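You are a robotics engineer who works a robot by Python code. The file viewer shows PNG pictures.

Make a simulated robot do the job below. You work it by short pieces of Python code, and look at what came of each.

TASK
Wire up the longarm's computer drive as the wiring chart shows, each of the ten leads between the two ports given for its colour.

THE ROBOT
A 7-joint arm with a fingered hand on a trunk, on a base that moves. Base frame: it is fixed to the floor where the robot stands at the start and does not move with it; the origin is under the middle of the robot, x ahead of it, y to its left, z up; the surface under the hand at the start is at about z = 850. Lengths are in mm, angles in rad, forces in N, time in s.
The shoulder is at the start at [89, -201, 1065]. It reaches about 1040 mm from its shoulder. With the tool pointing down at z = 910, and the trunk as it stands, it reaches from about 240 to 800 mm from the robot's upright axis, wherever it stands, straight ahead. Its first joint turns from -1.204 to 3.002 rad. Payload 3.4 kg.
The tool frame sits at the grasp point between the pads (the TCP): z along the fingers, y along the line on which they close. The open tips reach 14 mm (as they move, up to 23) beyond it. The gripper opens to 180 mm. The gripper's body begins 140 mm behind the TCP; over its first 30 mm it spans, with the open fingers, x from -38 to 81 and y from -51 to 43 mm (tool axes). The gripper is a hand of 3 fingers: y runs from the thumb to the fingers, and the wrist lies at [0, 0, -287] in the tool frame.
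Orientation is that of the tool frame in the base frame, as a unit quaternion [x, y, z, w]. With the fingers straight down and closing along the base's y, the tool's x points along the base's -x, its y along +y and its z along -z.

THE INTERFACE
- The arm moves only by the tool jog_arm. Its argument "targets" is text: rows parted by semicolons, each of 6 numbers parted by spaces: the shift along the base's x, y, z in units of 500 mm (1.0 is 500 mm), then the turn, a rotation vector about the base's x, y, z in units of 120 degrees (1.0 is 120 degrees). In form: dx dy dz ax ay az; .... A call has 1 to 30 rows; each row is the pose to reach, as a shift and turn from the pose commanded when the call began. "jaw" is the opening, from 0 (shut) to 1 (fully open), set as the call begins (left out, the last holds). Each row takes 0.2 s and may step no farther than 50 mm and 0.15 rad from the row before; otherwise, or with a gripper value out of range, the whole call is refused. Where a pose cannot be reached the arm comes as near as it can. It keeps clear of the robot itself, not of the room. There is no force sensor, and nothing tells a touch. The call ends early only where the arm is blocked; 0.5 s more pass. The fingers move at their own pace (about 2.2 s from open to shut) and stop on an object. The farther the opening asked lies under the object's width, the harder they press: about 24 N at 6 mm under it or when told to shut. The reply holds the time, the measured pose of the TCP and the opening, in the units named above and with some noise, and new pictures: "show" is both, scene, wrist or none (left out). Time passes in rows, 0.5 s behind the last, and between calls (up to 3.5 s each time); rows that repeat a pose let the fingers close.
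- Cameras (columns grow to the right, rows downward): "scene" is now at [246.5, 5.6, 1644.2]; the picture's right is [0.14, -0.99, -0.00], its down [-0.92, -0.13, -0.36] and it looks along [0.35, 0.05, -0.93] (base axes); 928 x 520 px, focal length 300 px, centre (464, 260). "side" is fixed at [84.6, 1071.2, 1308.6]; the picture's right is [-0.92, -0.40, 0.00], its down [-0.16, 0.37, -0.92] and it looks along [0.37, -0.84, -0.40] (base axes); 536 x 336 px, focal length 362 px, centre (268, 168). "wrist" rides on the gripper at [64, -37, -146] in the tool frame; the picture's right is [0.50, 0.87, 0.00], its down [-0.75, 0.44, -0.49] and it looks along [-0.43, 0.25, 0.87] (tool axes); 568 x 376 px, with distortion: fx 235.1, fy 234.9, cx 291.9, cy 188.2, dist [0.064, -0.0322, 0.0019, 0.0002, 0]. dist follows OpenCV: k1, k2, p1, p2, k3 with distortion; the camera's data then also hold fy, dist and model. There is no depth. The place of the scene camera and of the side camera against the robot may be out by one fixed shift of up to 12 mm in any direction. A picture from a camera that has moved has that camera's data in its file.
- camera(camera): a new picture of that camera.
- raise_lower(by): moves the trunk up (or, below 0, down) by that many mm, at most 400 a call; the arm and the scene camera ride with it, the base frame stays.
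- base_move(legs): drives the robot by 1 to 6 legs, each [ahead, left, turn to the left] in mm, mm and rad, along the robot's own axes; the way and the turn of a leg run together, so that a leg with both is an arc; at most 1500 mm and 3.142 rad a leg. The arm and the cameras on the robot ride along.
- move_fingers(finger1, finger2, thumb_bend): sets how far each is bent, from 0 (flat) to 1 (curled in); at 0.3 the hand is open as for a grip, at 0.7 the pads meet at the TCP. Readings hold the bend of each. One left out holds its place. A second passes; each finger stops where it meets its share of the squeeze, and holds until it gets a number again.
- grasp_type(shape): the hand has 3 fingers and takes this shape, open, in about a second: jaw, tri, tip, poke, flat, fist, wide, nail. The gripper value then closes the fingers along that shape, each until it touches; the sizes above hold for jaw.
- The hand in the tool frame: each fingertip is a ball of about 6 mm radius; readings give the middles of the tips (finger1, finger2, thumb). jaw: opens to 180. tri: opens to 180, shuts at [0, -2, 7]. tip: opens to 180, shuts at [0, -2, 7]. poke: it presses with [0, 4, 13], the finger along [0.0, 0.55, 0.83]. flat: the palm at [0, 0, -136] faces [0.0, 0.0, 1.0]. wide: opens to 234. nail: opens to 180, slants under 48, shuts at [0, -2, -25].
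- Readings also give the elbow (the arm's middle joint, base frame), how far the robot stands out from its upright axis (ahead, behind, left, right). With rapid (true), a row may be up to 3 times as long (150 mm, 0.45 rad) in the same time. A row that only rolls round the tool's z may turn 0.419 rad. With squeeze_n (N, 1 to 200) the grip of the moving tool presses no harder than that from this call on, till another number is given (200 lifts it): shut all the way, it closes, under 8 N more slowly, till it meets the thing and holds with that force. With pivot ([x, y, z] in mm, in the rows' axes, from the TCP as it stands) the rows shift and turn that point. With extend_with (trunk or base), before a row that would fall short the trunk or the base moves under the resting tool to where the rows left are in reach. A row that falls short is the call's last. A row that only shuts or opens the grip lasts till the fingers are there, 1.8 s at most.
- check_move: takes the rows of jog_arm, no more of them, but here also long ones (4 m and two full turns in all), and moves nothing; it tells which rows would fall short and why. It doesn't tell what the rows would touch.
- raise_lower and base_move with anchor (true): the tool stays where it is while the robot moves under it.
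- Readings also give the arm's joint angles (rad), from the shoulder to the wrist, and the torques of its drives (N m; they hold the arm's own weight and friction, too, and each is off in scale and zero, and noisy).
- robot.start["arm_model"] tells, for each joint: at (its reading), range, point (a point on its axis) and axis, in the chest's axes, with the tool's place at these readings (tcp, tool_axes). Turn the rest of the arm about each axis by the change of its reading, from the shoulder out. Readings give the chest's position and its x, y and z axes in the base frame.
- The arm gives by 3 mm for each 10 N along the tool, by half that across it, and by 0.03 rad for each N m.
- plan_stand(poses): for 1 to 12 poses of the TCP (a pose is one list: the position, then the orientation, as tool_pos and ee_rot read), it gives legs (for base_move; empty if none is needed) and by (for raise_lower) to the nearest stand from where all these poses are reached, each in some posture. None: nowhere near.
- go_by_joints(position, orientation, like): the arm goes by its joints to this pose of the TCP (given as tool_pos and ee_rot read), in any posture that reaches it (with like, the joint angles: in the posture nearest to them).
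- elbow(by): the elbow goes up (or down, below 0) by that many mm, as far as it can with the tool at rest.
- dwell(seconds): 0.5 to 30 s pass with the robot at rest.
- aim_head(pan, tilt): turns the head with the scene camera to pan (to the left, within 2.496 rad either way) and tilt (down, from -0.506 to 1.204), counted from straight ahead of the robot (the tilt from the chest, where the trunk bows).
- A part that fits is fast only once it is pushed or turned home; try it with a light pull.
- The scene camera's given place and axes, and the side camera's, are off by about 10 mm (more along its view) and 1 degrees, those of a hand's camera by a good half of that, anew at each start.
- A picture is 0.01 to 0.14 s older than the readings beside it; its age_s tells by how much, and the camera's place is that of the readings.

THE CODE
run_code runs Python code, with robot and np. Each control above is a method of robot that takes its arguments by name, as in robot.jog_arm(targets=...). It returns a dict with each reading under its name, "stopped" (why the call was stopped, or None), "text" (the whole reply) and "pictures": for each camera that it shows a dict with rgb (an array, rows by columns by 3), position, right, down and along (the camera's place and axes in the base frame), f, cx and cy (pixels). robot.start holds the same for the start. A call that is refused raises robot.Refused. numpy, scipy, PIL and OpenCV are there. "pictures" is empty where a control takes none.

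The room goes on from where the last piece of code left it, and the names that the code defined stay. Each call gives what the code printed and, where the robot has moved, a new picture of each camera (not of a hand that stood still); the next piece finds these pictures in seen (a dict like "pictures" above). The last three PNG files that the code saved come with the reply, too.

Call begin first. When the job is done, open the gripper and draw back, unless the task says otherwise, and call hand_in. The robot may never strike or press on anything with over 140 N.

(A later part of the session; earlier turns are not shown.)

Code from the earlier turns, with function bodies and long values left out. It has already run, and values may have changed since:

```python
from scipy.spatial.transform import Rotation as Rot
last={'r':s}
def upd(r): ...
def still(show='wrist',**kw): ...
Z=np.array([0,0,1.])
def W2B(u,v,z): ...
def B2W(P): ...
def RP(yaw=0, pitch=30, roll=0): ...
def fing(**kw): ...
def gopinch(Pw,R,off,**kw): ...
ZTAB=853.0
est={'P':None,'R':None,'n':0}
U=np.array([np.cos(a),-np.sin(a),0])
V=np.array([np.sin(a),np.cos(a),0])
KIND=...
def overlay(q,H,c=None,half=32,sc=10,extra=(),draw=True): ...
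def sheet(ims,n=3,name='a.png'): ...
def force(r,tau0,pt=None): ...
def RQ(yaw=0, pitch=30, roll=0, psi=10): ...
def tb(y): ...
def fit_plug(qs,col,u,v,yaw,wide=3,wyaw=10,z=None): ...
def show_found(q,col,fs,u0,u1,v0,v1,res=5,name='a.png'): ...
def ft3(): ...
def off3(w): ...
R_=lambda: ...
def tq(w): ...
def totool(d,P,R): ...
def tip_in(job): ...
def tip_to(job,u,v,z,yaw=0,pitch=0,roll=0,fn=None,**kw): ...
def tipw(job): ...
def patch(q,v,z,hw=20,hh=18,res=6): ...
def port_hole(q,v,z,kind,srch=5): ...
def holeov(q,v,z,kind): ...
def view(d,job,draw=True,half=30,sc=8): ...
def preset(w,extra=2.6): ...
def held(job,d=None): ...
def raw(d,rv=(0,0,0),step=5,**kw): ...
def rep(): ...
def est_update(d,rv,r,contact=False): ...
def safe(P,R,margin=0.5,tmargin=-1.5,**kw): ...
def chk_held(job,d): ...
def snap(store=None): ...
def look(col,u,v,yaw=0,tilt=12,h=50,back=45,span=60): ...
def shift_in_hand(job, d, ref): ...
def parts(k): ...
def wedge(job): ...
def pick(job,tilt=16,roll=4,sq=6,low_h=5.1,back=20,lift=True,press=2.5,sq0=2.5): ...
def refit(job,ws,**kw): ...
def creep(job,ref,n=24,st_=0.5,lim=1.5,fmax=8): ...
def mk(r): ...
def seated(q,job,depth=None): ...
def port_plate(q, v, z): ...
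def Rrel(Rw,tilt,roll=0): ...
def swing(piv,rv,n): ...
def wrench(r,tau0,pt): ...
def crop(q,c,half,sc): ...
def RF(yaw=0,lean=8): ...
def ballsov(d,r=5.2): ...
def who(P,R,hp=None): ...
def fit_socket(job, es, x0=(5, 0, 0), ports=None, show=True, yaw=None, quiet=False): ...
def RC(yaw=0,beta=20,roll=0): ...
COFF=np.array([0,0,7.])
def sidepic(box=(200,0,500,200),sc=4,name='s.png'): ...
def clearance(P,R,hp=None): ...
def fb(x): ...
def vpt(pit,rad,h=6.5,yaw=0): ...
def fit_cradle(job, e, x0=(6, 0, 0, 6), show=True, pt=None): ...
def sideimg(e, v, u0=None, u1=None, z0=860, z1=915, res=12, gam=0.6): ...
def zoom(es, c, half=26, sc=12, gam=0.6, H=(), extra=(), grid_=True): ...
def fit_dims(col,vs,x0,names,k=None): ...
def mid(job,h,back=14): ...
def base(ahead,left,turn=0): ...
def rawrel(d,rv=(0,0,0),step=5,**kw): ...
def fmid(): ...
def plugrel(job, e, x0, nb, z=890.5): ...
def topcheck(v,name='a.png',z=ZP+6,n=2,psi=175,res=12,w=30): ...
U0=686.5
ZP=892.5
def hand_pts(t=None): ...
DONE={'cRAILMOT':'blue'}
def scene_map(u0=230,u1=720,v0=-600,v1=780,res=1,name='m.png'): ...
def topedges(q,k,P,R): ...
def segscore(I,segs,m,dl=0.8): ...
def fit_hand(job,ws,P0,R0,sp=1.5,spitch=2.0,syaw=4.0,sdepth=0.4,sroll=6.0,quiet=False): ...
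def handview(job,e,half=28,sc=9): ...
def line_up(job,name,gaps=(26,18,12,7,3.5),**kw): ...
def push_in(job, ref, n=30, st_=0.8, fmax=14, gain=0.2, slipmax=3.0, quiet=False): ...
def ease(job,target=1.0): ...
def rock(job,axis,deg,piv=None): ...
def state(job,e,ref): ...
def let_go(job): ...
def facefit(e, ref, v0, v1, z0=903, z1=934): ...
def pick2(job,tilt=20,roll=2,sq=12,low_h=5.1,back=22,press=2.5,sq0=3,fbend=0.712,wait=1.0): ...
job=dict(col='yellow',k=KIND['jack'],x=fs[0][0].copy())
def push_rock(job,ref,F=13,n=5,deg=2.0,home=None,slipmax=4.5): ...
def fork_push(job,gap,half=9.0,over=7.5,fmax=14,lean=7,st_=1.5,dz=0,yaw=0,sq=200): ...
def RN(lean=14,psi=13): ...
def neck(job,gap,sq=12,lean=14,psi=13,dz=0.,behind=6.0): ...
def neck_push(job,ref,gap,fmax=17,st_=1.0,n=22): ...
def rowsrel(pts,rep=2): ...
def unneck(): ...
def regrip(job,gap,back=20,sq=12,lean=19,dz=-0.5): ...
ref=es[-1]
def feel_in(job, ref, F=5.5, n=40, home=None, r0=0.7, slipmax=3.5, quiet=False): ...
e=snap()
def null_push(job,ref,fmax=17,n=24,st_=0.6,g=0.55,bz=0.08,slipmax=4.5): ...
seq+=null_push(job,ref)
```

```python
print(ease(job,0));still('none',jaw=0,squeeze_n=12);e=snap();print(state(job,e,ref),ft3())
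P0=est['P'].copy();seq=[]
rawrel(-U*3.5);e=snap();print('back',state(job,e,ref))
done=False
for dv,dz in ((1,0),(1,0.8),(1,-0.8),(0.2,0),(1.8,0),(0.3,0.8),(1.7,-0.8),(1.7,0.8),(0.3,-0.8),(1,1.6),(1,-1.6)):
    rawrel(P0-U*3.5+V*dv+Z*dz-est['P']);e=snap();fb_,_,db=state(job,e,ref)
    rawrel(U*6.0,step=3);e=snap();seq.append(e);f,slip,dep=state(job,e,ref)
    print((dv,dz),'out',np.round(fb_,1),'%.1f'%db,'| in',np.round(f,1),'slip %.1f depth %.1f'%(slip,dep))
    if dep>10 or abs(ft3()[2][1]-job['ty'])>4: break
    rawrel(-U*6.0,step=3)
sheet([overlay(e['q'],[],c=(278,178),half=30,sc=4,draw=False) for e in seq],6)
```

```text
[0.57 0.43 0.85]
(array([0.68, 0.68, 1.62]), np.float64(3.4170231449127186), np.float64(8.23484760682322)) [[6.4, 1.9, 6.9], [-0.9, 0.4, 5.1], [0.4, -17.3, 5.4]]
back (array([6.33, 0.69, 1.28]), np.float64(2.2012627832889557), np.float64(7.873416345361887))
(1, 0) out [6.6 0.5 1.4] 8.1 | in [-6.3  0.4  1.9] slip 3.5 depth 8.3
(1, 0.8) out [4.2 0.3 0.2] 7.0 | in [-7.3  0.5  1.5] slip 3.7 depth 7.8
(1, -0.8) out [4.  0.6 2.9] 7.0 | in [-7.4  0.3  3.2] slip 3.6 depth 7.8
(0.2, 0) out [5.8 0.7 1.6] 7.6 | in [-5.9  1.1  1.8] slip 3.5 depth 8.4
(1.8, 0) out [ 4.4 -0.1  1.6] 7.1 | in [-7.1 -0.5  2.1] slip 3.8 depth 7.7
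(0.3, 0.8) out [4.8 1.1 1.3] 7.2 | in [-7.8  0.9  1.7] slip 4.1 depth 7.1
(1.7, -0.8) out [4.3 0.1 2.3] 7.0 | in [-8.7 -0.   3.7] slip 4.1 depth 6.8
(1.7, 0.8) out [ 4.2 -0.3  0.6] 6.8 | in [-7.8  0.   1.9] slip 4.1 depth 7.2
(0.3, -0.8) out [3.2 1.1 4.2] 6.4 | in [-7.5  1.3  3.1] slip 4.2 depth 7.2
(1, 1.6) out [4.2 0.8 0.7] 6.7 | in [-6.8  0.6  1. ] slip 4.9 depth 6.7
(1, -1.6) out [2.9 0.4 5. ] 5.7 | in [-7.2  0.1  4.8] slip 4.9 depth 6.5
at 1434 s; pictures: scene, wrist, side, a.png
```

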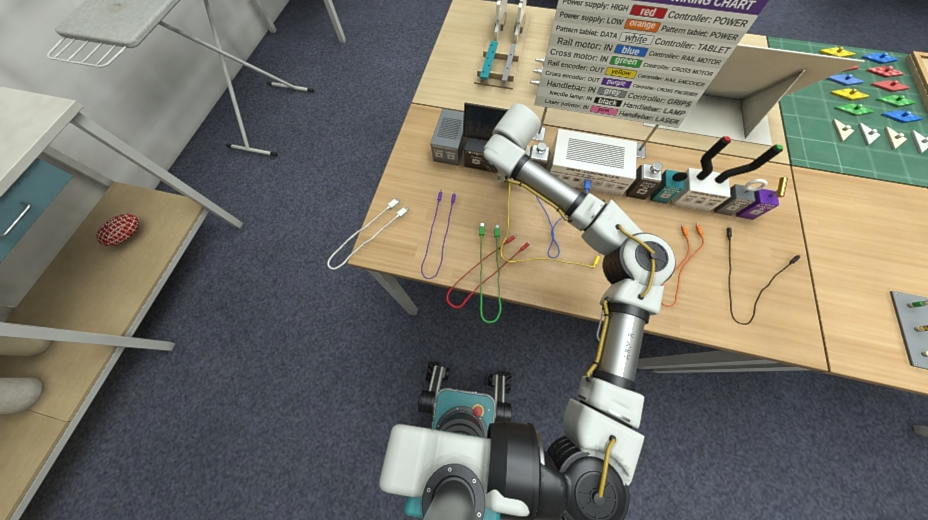

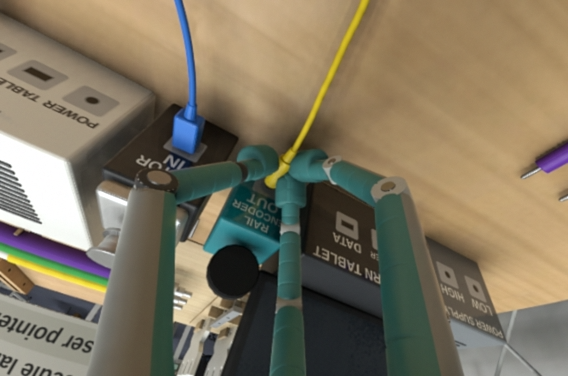

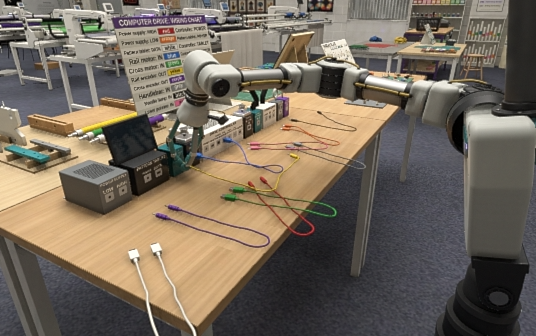

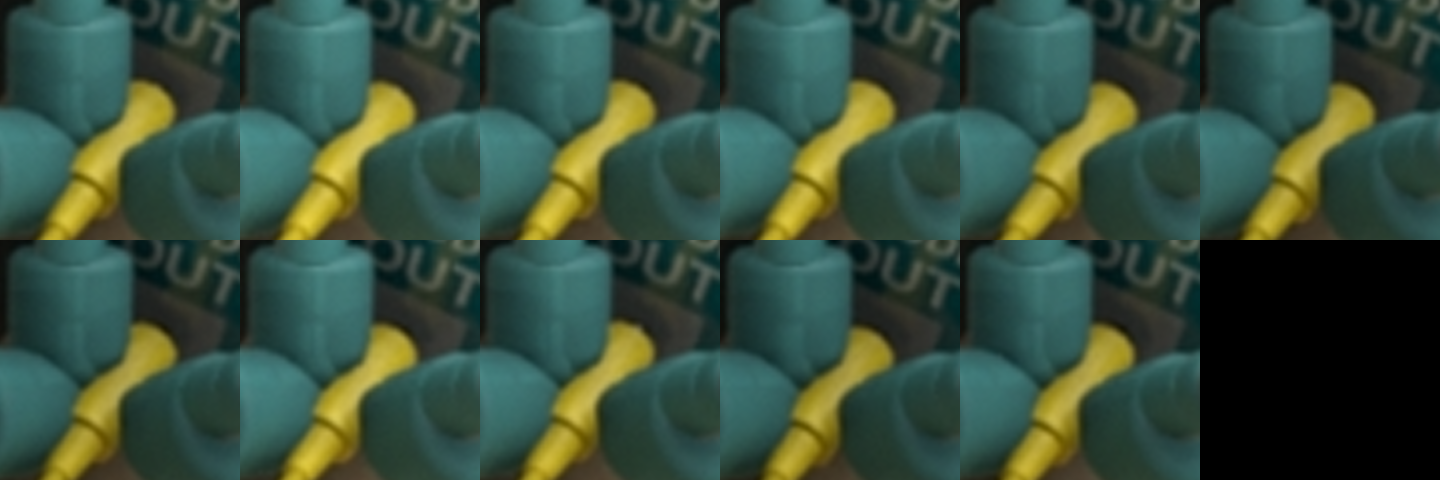

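```python
rawrel(P0-U*1+V*1+Z*0.8-est['P']);print(ease(job,0));let_go(job)
es=regrip(job,5.5,back=21,sq=20,dz=-0.3);ref=es[-1]
for i in range(3):
    f=force(last['r'],job['tau0']);rawrel(V*np.clip(0.6*f[1],-1.2,1.2)+Z*np.clip(0.6*f[2],-1,1));e=snap();print(state(job,e,ref))
seq=null_push(job,ref,fmax=11,st_=0.8)
for it in range(3):
    piv=W2B(U0,job['x'][1],job['port'][1]+0.8)
    e=rock(job,U,7,piv);seq.append(e);f,slip,dep=state(job,e,ref);print('twist',np.round(f,1),'slip %.1f depth %.1f'%(slip,dep),ft3())
    if abs(ft3()[2][1]-job['ty'])>4 or slip>4: break
    rawrel(U*np.clip(0.45*(12+f[0]),0,2.5));e=snap();f,slip,dep=state(job,e,ref);print('push',np.round(f,1),'slip %.1f depth %.1f'%(slip,dep))
sheet([overlay(e['q'],[],c=(278,178),half=30,sc=6,draw=False) for e in [ref]+seq[-3:]],4)
```

```text
[0.01 0.43 1.31]
fit [667.67 343.38   2.62] 0.58 [[6.0, 3.0, 6.7], [-6.2, 3.1, 8.5], [-0.7, -21.6, 7.7]]
fit [667.8  343.37  -0.05] 0.83
shut [[4.4, 1.9, 6.1], [-2.9, 1.7, 6.4], [-0.3, -16.5, 6.2]] [ 0.3 -2.9 -0.2]
(array([-0.5 , -1.93,  0.7 ]), np.float64(0.026014907836914045), np.float64(8.10532443093593))
(array([ 0.14, -1.34, -0.82]), np.float64(0.11040474853515626), np.float64(8.237477942511585))
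(array([1.49, 0.26, 0.68]), np.float64(0.043994918823242225), np.float64(8.76461474500878))
0 lat [0.1 0.1] F [0.3 0.3 0.8] slip 0.1 depth 9.1
1 lat [0.1 0.5] F [-2.4  0.  -0.6] slip 0.4 depth 8.7
2 lat [0.1 0.1] F [-4.4  0.6  0.6] slip 0.6 depth 8.6
3 lat [0.3 0.1] F [-7.4  0.3  0.2] slip 0.8 depth 8.2
4 lat [0.3 0. ] F [-8.3 -0.   0.3] slip 0.9 depth 8.5
5 lat [ 0.3 -0. ] F [-9.9 -0.1  0.5] slip 1.2 depth 8.6
6 lat [ 0.3 -0.1] F [-10.4  -0.1   0.3] slip 1.2 depth 9.1
7 lat [ 0.3 -0.2] F [-11.3  -0.2   0.4] slip 1.6 depth 9.2
end: force
twist [-9.9 -2.   1.2] slip 2.0 depth 9.4 [[4.5, 2.8, 5.9], [-2.0, 1.5, 6.4], [-0.3, -16.4, 5.5]]
push [-10.8  -0.4   0.5] slip 2.1 depth 9.8
twist [-7.4 -1.1  2.3] slip 2.1 depth 11.0 [[5.0, 1.6, 6.6], [-1.0, 0.7, 6.8], [-0.1, -17.6, 6.1]]
push [-12.3  -0.6   0.7] slip 2.6 depth 10.9
twist [-12.6  -0.6   1.6] slip 2.8 depth 10.6 [[5.4, 1.1, 7.6], [-0.6, 0.2, 4.9], [-0.1, -17.6, 6.1]]
push [-12.7  -0.    1.4] slip 2.9 depth 10.5
at 1468 s; pictures: scene, wrist, side, a.png
```

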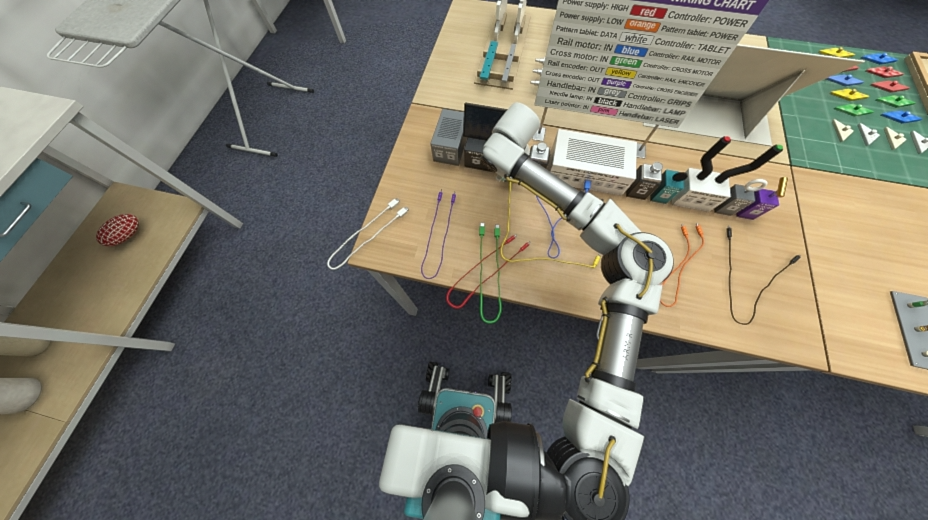

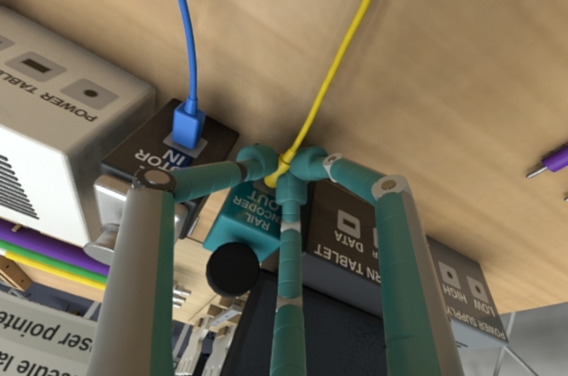

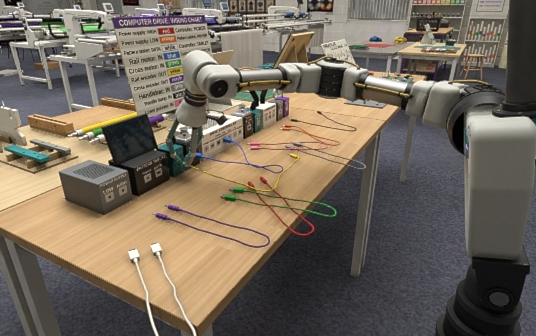

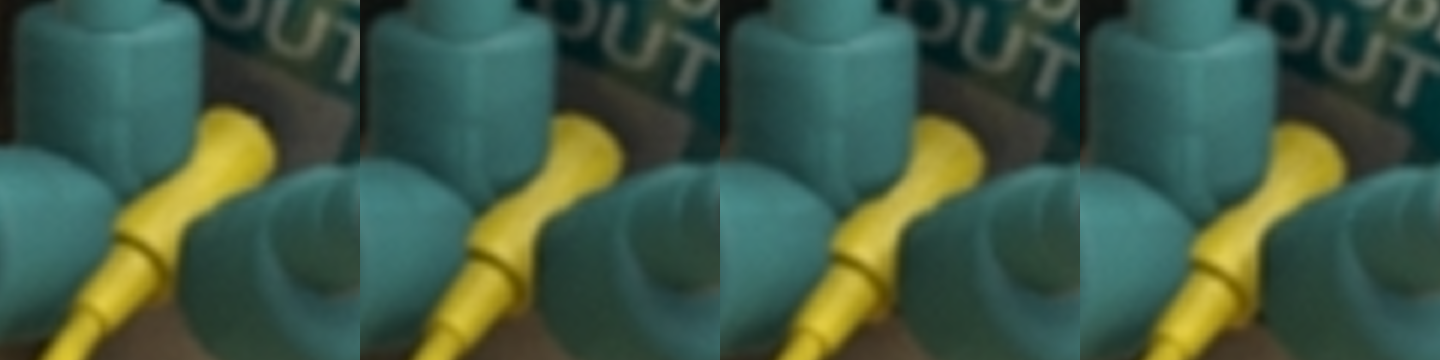

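```python
seq=[];print(who(est['P']-U*4,est['R']))
def rock(job,axis,deg,piv=None,rep=2,cycles=1):
    piv=W2B(U0,*job['port']) if piv is None else piv;rv=axis*np.radians(deg);rows=[];m=int(np.ceil(deg/7.5))
    path=np.r_[np.arange(1,m+1),np.arange(m-1,-m-1,-1),np.arange(-m+1,1)]/m
    for s_ in list(path)*cycles:
        Rs=Rot.from_rotvec(rv*s_);rows+=[np.r_[piv+Rs.apply(est['P']-piv)-est['P'],rv*s_]]*(rep if abs(s_)==1 else 1)
    rows.append(rows[-1])
    upd(robot.jog_arm(targets=';'.join(' '.join('%.6f'%a for a in np.r_[r[:3]/500,r[3:]/np.radians(120)]) for r in rows)));return snap()
for it in range(4):
    e=rock(job,U,12,piv);seq.append(e);f,slip,dep=state(job,e,ref);print('twist',np.round(f,1),'slip %.1f depth %.1f'%(slip,dep),ft3())
    if abs(ft3()[2][1]-job['ty'])>4 or slip>5: break
    rawrel(U*np.clip(0.45*(12+f[0]),0,2.5));e=snap();f,slip,dep=state(job,e,ref);print('push',np.round(f,1),'slip %.1f depth %.1f'%(slip,dep),who(est['P']+U*0.3*f[0],est['R'])[:2])
sheet([overlay(e['q'],[],c=(278,178),half=30,sc=6,draw=False) for e in seq],4)
```

```text
(30, 2.5, array([ -8., 367., 938.]), 30.9)
twist [-9.2 -0.6  2.8] slip 4.4 depth 10.2 [[8.0, 1.8, 7.9], [1.3, 1.7, 5.7], [0.1, -17.5, 7.1]]
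push [-10.8   0.7   2.5] slip 4.8 depth 10.5 (30, 1.8)
twist [-8.9 -0.2  3.3] slip 5.2 depth 10.7 [[8.4, 2.9, 7.2], [1.4, 1.1, 4.8], [0.9, -17.8, 5.4]]
at 1475 s; pictures: scene, wrist, side, a.png
```

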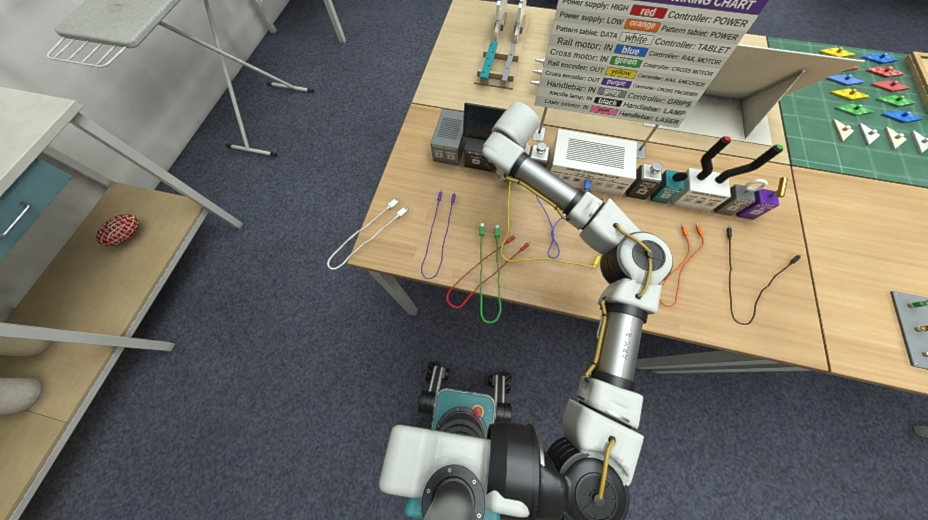

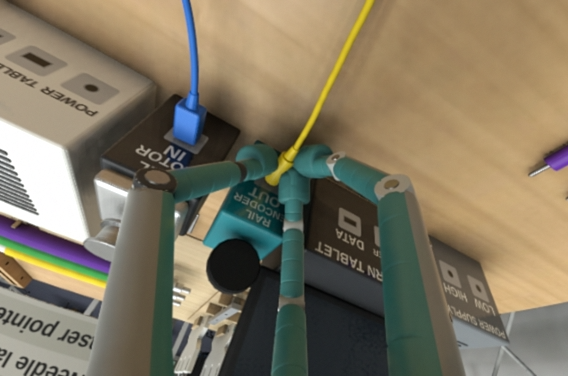

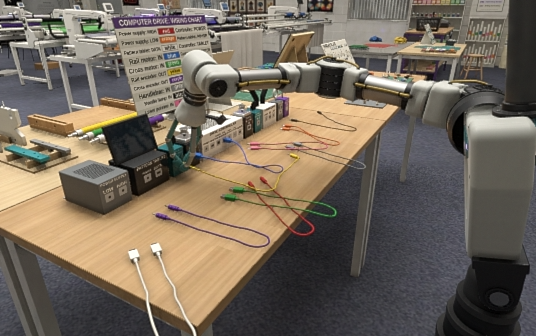

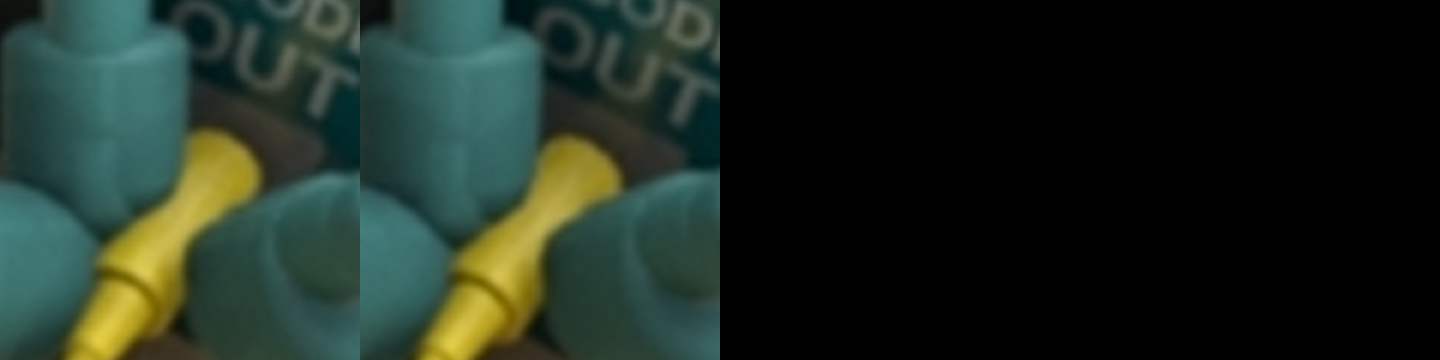

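```python
print(ease(job,0));let_go(job)
im=topcheck(job['port'][0],z=ZP+2)
```

```text
[-0.56  1.    1.65]
at 1487 s; pictures: scene, wrist, side, a.png
```

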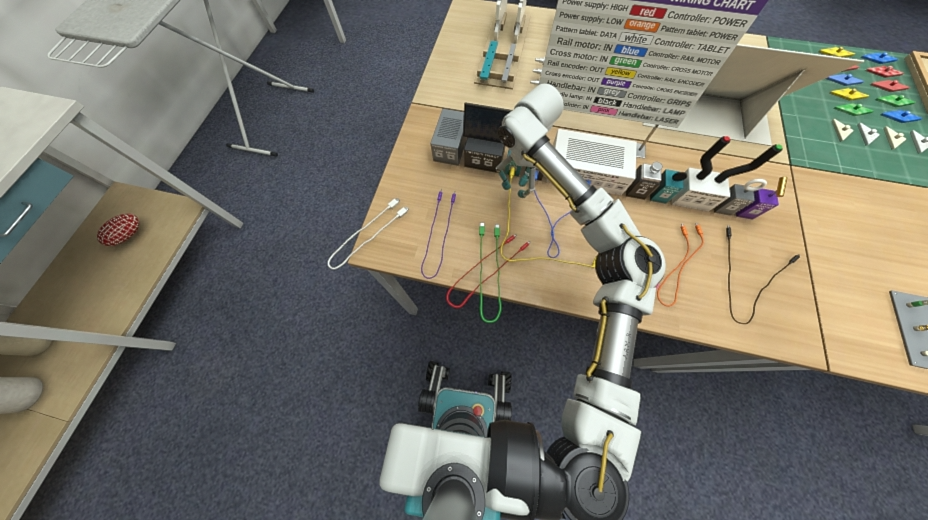

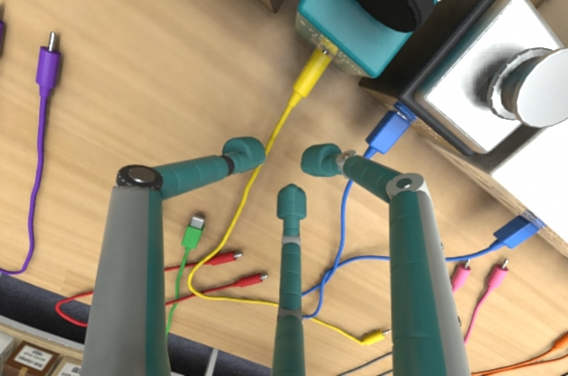

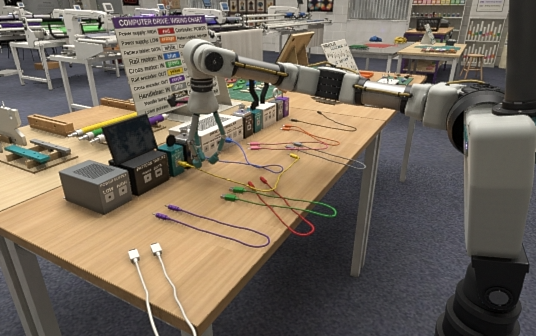

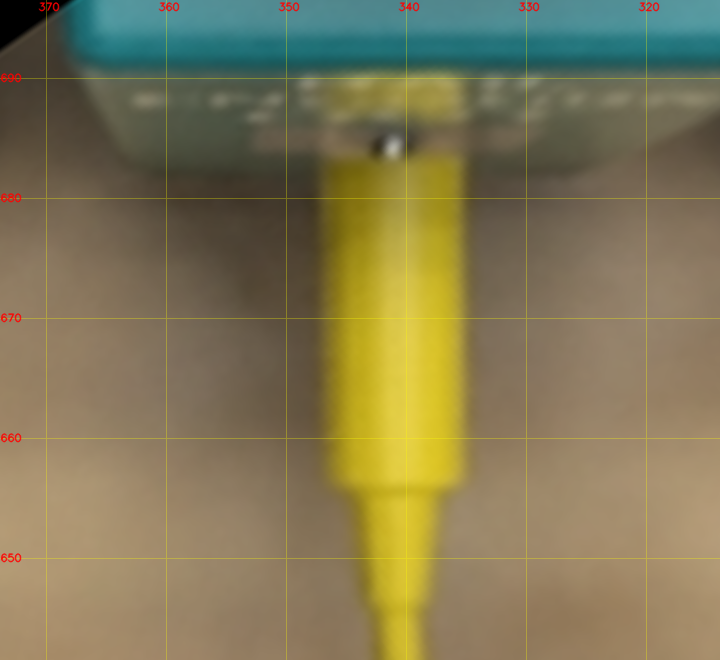

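```python
def null_side(job,n=3,g=0.6):
    for i in range(n):
        f=force(last['r'],job['tau0'])
        if np.abs(f[1:]).max()<0.6: break
        rawrel(V*np.clip(g*f[1],-1.3,1.3)+Z*np.clip(g*f[2],-1.3,1.3));still('none')
    return np.round(force(last['r'],job['tau0']),1)
def to_force(job,F,n=6,maxstep=2.0):
    for i in range(n):
        f=force(last['r'],job['tau0'])
        if -f[0]>F-1: break
        s_=np.clip(0.4*(F+f[0]),0.5,maxstep);dv=np.clip(0.5*f[1],-.7,.7) if abs(f[1])>0.6 else 0;ez=f[2]+0.08*f[0];dz=np.clip(0.5*ez,-.7,.7) if abs(ez)>0.6 else 0
        if clearance(est['P']+U*(s_+0.3*f[0]),est['R'])[0]<0.3: print('clearance');break
        rawrel(U*s_+V*dv+Z*dz);still('none')
    return force(last['r'],job['tau0'])
es=neck(job,1.6,sq=14,dz=-0.7);ref=es[-1];print(null_side(job));piv=W2B(U0,job['x'][1],job['port'][1]+0.8);seq=[];P0=est['P'].copy()
def adv():
    e=snap();f,slip,_=state(job,e,ref);seq.append(e);return 'F %s slip %.1f moved %.1f'%(np.round(f,1),slip,(est['P']-P0)@U+0.34*f[0]-slip)
for it in range(3):
    to_force(job,14);print('push ',adv())
    rock(job,U,7.5,piv);print('twist',adv(),ft3())
sheet([overlay(e['q'],[],c=(278,185),half=30,sc=6,draw=False) for e in [ref]+seq],4)
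```

```text
fit [672.2  342.66  -0.66] 0.64 [[6.6, 4.0, 7.2], [-7.7, 5.0, 7.1], [-0.4, -17.7, 7.4]]
fit [672.89 341.84   1.45] 0.5
shut [[2.5, -0.9, 8.7], [-1.8, 4.0, 7.5], [1.1, -13.2, 5.2]] [0.5 0.2 0.8]
[1.8 1.1 0.4]
push  F [-13.5  -1.1   1.1] slip 1.4 moved 4.9
twist F [-11.4  -1.2   2.6] slip 1.8 moved 5.3 [[3.8, -2.5, 7.2], [1.8, 1.3, 5.7], [0.9, -12.6, 4.3]]
push  F [-15.3  -0.1   1.1] slip 1.8 moved 5.6
twist F [-15.5  -0.5   2.8] slip 2.0 moved 5.4 [[4.0, -3.3, 7.7], [1.8, 1.3, 5.7], [0.9, -12.6, 4.3]]
push  F [-15.4  -0.3   2.5] slip 2.0 moved 5.4
twist F [-16.    0.    2.4] slip 2.6 moved 4.6 [[5.4, -2.6, 7.9], [2.3, 1.0, 6.0], [0.9, -12.6, 4.3]]
at 1520 s; pictures: scene, wrist, side, a.png
```

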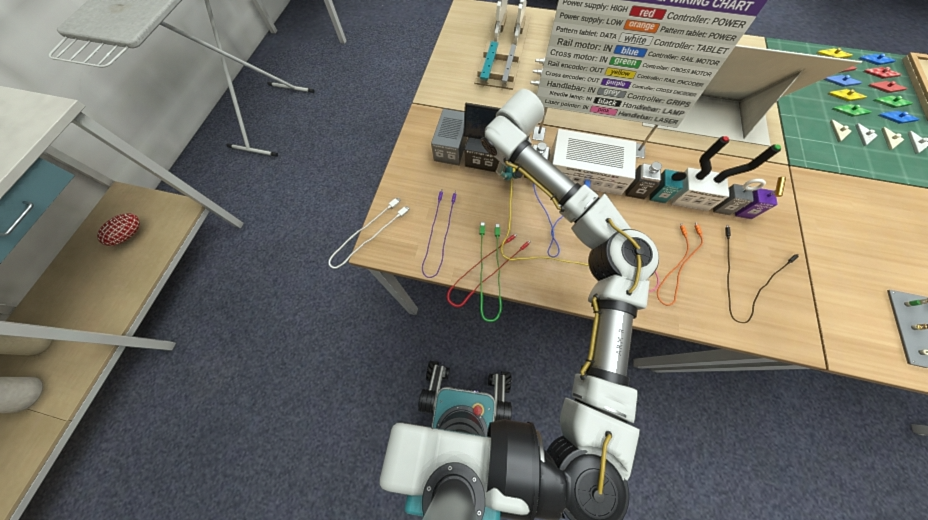

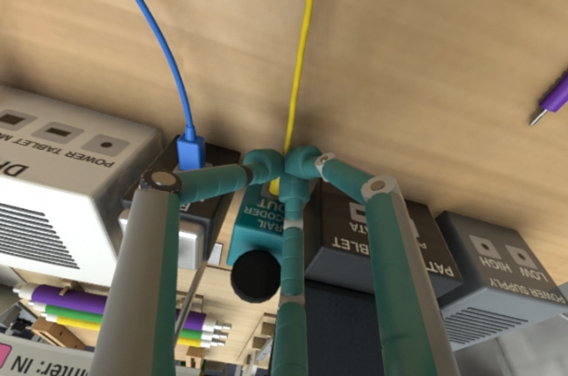

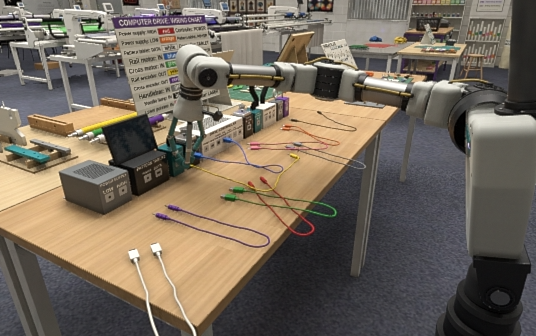

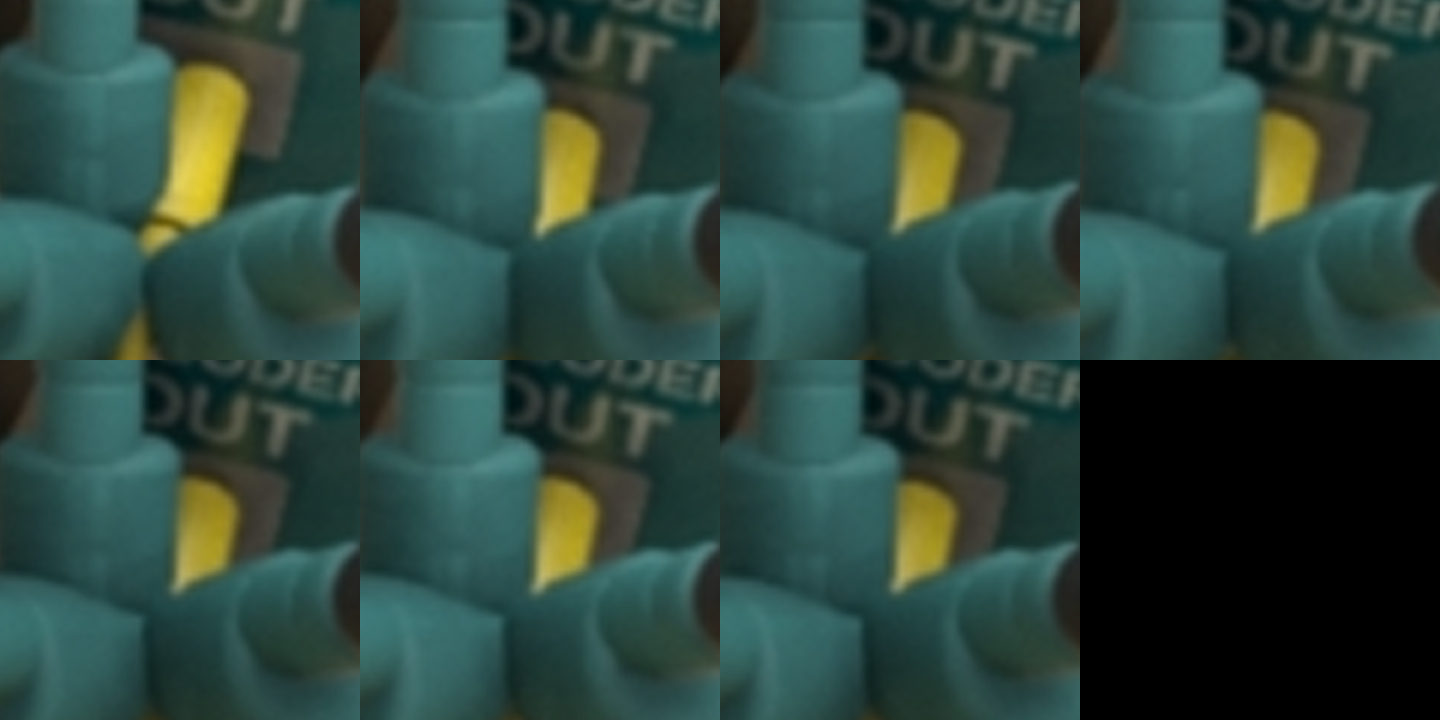

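```python
print(ease(job,0));unneck()
im=topcheck(job['port'][0],z=ZP+2)
```

```text
[ 1.82 -0.43  1.71]
at 1532 s; pictures: scene, wrist, side, a.png
```

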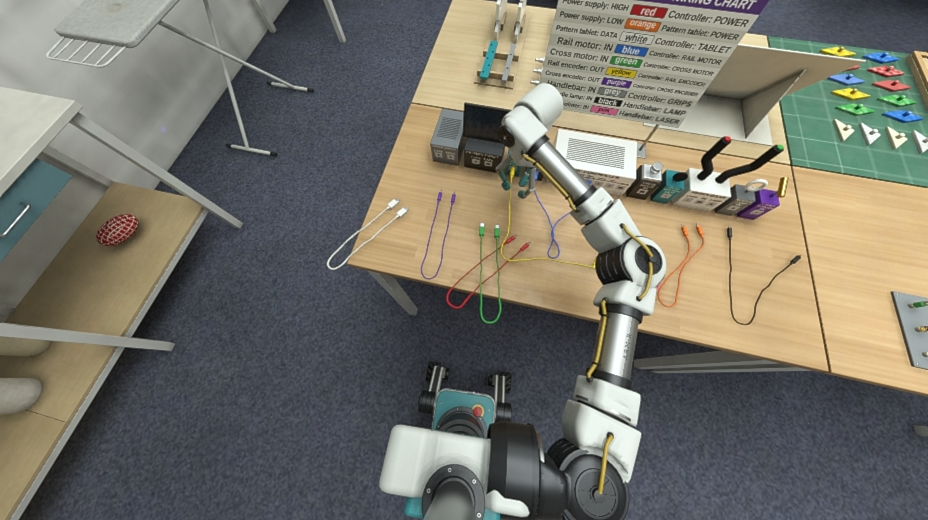

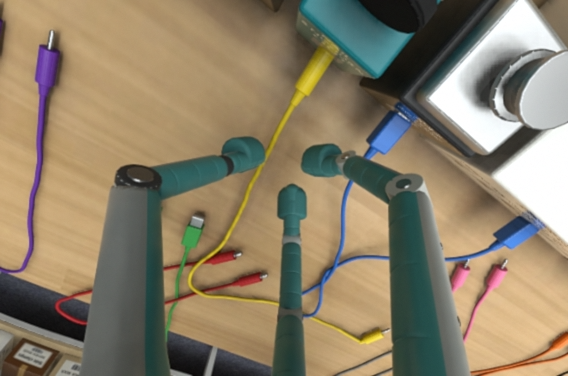

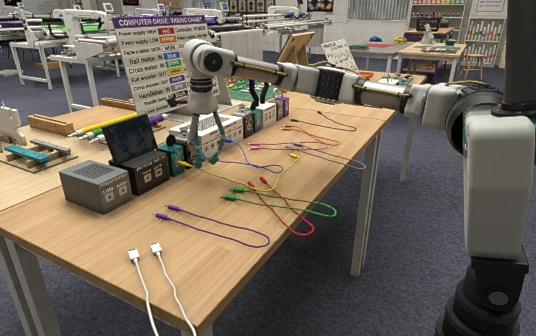

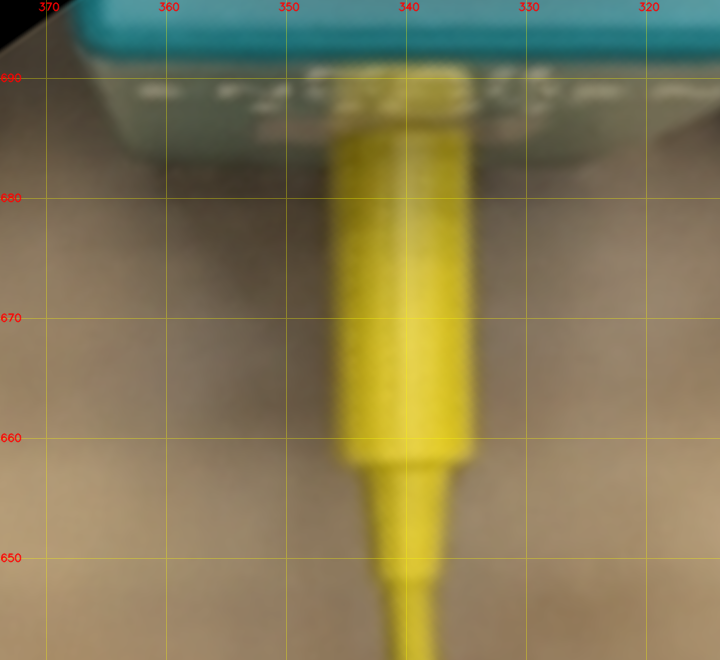

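```python
DONE['rencOUT']='yellow'
es=regrip(job,0,back=22,sq=12,lean=23);ref=es[-1];print(null_side(job,4));seq=[]
def pulltest(job,ref,F=5.0,dither=True):
    out=[];e=snap();d0=state(job,e,ref)[2];P0=est['P'].copy()
    for i in range(6):
        f=force(last['r'],job['tau0'])
        if f[0]>F-0.7: break
        rawrel(-U*np.clip(0.35*(F-f[0]),0.4,1.2));e=snap();f,slip,dep=state(job,e,ref);out.append((round(f[0],1),round(dep-d0,1)))
        if dep-d0<-1.5: break
    if dither:
        rowsrel([V*0.8,Z*0.8,-V*0.8,-Z*0.8,0*V],1);e=snap();f,slip,dep=state(job,e,ref);out.append(('dither',round(f[0],1),round(dep-d0,1)))
    rawrel(P0-est['P']);print('pull (N, moved mm):',[tuple(float(a) if not isinstance(a,str) else a for a in o) for o in out]);return e
e=pulltest(job,ref,6)
sheet([overlay(x['q'],[],c=(278,178),half=30,sc=6,draw=False) for x in [ref,e]],2)
```

```text
fit [673.25 343.72   2.7 ] 0.59 [[5.9, 2.9, 8.0], [-6.8, 4.2, 8.5], [-0.4, -22.3, 6.9]]
fit [673.34 343.34   0.48] 0.83
shut [[4.1, 1.4, 5.7], [-3.5, 0.0, 6.3], [0.4, -19.5, 6.3]] [ 0.6 -2.4 -0.4]
[-2.8 -0.6  0.5]
pull (N, moved mm): [(2.5, 1.1), (4.8, 0.9), (6.1, 1.1), ('dither', 6.6, 1.1)]
at 1555 s; pictures: scene, wrist, side, a.png
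```

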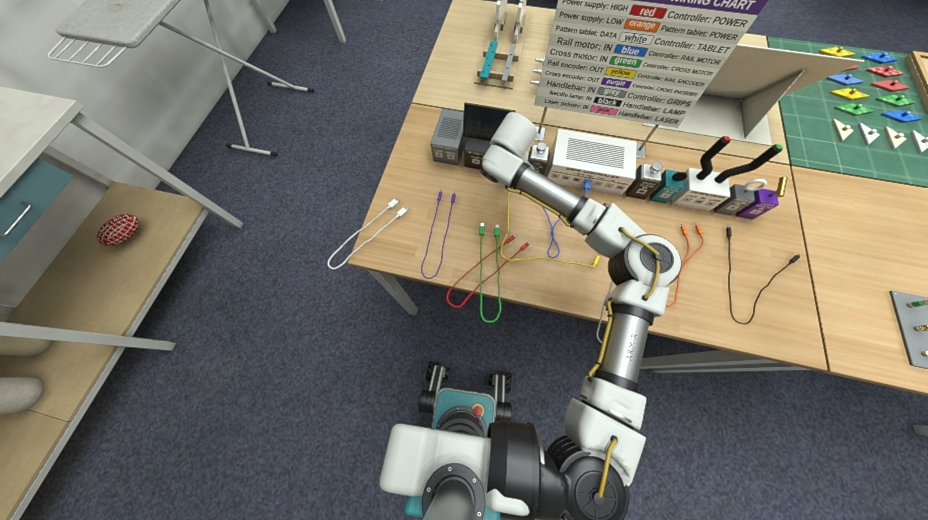

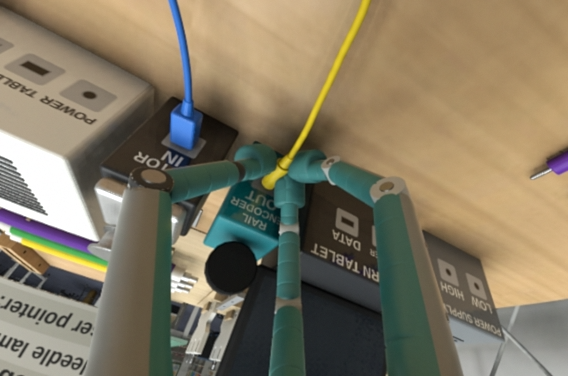

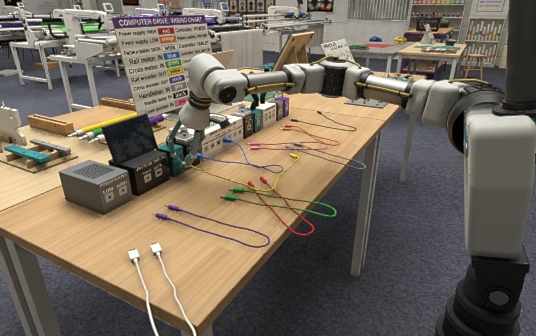

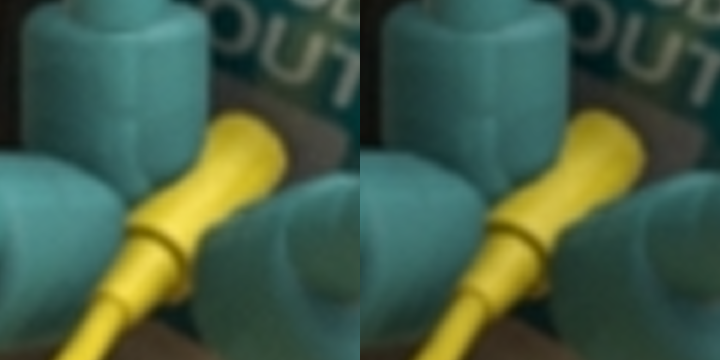

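```python
print(ease(job,0));let_go(job)
def regrip(job,gap,back=21,sq=12,lean=22,dz=-0.5):
    k=job['k'];pv,pz=job['port'];col=job['col'];z=pz+0.8;R=RQ(0,lean,0,0);w=k['w']
    off=np.array([0,2.4-5.2-w/2-1.2,7.]);ub=U0-gap-back
    gopinch(W2B(ub-30,pv,z+34),R,off)
    still('none',squeeze_n=200);yt=2.3-(w+10.4)-3.0
    fing(finger1=0.68,finger2=0.68,thumb_bend=tb(yt-5));fing(finger1=0.705,finger2=0.705,thumb_bend=tb(yt))
    gopinch(W2B(ub-8,pv,z+15),R,off);e1=snap()
    x,PR,s=fit_plug([e1['q']],col,U0-gap-k['L']/2,pv,0,z=z,wide=3,wyaw=4);print('fit',x,round(s,2),ft3())
    gopinch(W2B(ub-1,np.clip(x[1],pv-1.5,pv+1.5),z+dz),R,off,step=5,contact=True);e2=snap();job['tau0']=np.array(e2['r']['joint torques'])
    x,PR,s=fit_plug([e2['q']],col,*x,z=z,wide=1,wyaw=3);print('fit',x,round(s,2))
    rawrel(-V*0.8)
    still('none',jaw=0,squeeze_n=4);still('none',jaw=0,squeeze_n=sq);upd(robot.dwell(seconds=0.5));ref=snap();print('shut',ft3(),np.round(force(ref['r'],job['tau0']),1))
    job['Pin'],job['Rin']=totool(ref,*PR);job['ty']=ft3()[2][1];job['x']=x
    return [e1,e2,ref]
gopinch(W2B(540,300,960),RP(0,12),COFF)
base(0,-330)
fs=look('orange',608,-214,8,h=50,back=30,span=60,tilt=14)
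```

```text
[ 1.25 -0.59  1.25]
base at [-122.4, 7.9, 0.006]
at 1570 s; pictures: scene, wrist, side, a.png
```

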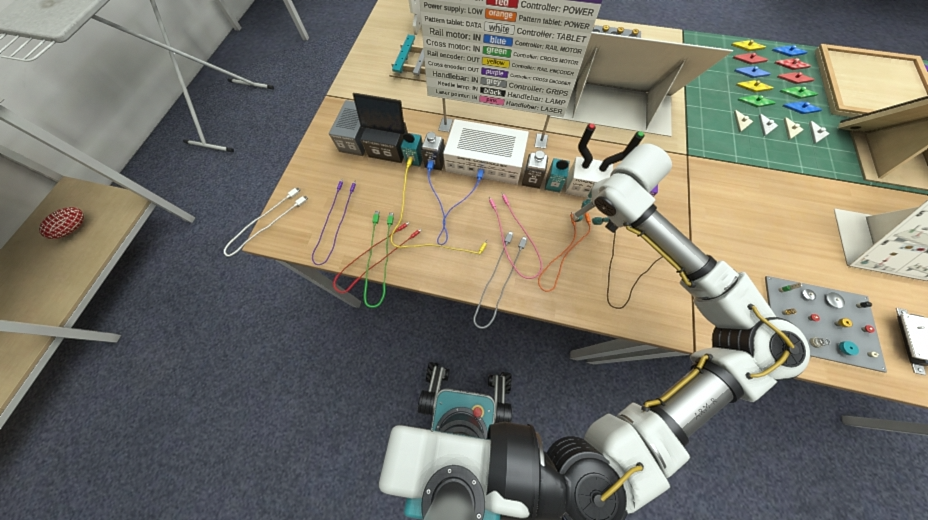

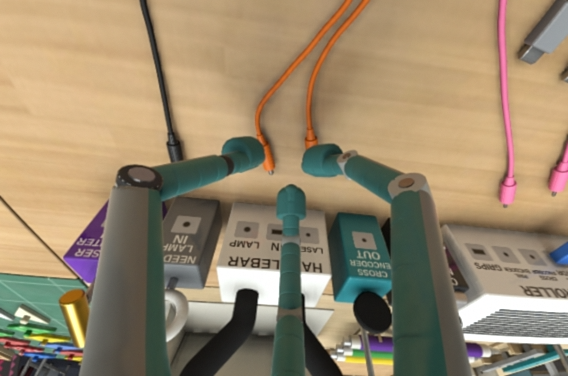

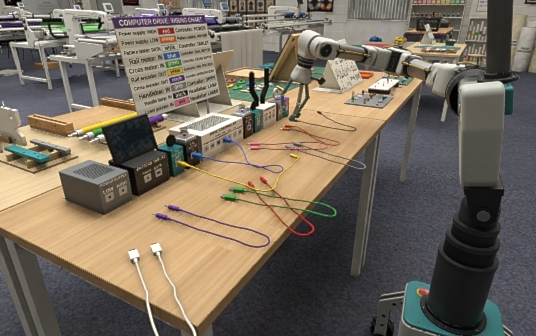

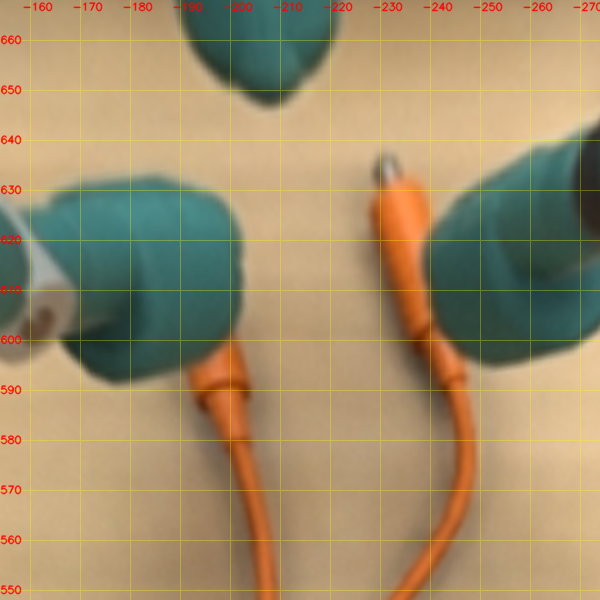

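```python
job=dict(col='orange',k=KIND['barrel'],x=np.array([602,-194.5,16.]))
ds=pick2(job,tilt=21)
ds.append(snap());refit(job,[d['w'] for d in ds[-2:]],spitch=1.0)
sheet([view(d,job,half=30,sc=5) for d in ds[:-1]],5)
```

```text
preset [[4.8, 1.5, 6.5], [-5.0, 1.7, 5.9], [0.5, -22.0, 6.8]]
fit [ 600.97 -194.38   16.34] 0.85
fit [ 601.74 -193.37   16.65] 0.79
fit [ 600.2  -194.29   16.22] 0.84
shut [[5.7, 2.3, 7.9], [-3.9, 1.8, 7.8], [0.5, -18.7, 7.3]] 8.0
hand fit: shift [ 0.73 -0.01  0.06] yaw,pitch,roll [ 1.09 -0.14  0.  ] score 6.05 0.44
[[-25.4, 10.0, -1.5], [-16.5, 9.2, 2.0], [-21.1, -11.1, 0.2]]
pressed [[5.7, 2.3, 7.9], [-3.9, 1.8, 7.8], [0.5, -18.7, 7.3]] [ 0.06 -1.08  3.99] [-0.18  0.28  1.  ]
squeezed [[4.3, 2.4, 8.2], [-4.0, 1.1, 8.4], [0.5, -17.1, 7.3]] [ 0.1  -1.42  3.78] [-0.04  0.4   1.  ]
lifted [[4.3, 2.4, 8.2], [-3.9, 2.3, 7.8], [0.5, -17.1, 7.3]] [0.46 0.17 0.99]
hand fit: shift [0.08 0.13 0.06] yaw,pitch,roll [-0.69 -0.85  0.  ] score 5.94 0.39
in hand [-18.81  -7.38  15.62] [-0.93  0.    0.37] tips on plug [[-24.2, 9.9, -1.4], [-16.7, 9.6, 2.0], [-21.0, -9.7, 0.1]]
at 1584 s; pictures: scene, wrist, side, a.png
```

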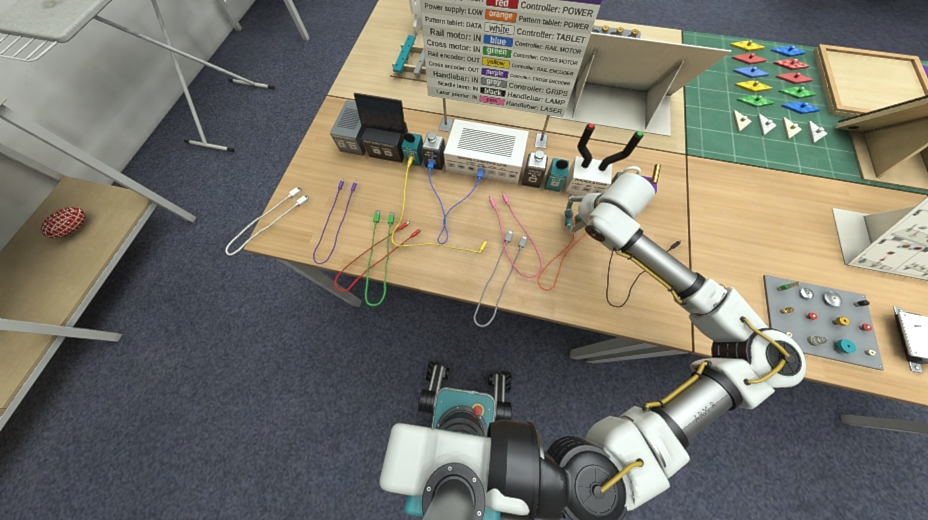

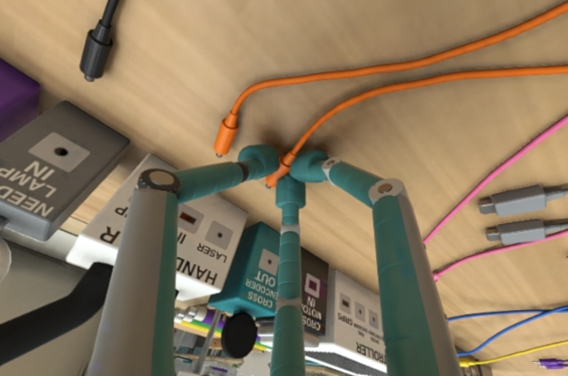

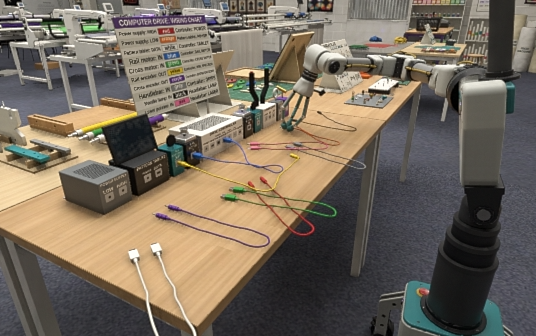

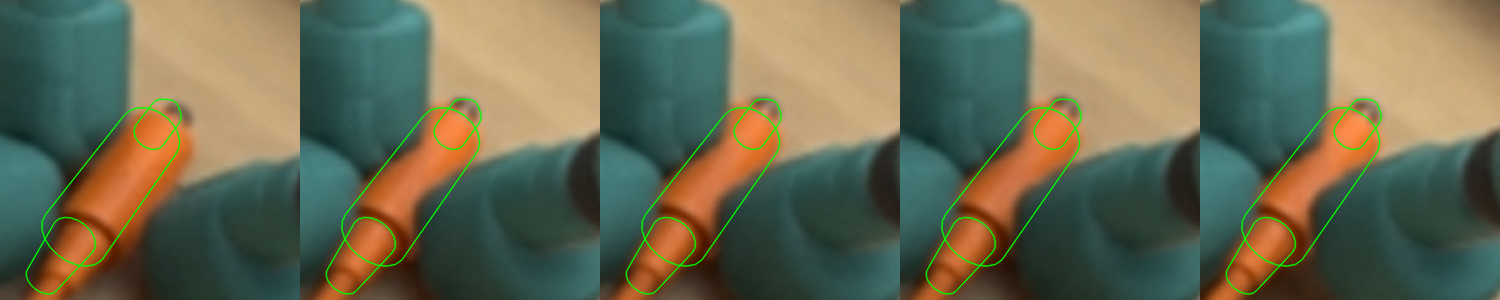

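```python
import inspect
print(B2W(est['P']),tipw(job))
e=snap();print(chk_held(job,e))
tip_to(job,590,-190,ZTAB+100,yaw=10,step=15);e=snap();print(chk_held(job,e),ft3())
scene_map(res=1.2);sidepic((0,0,536,336),2)
```

```text
[ 588.72 -188.21  873.98] [ 621.57 -185.88  865.73]
0.2703136141447938
0.3621788087913075 [[4.3, 2.4, 8.2], [-3.9, 2.3, 7.8], [0.5, -17.1, 7.3]]
at 1587 s; pictures: scene, wrist, side, m.png, s.png
```

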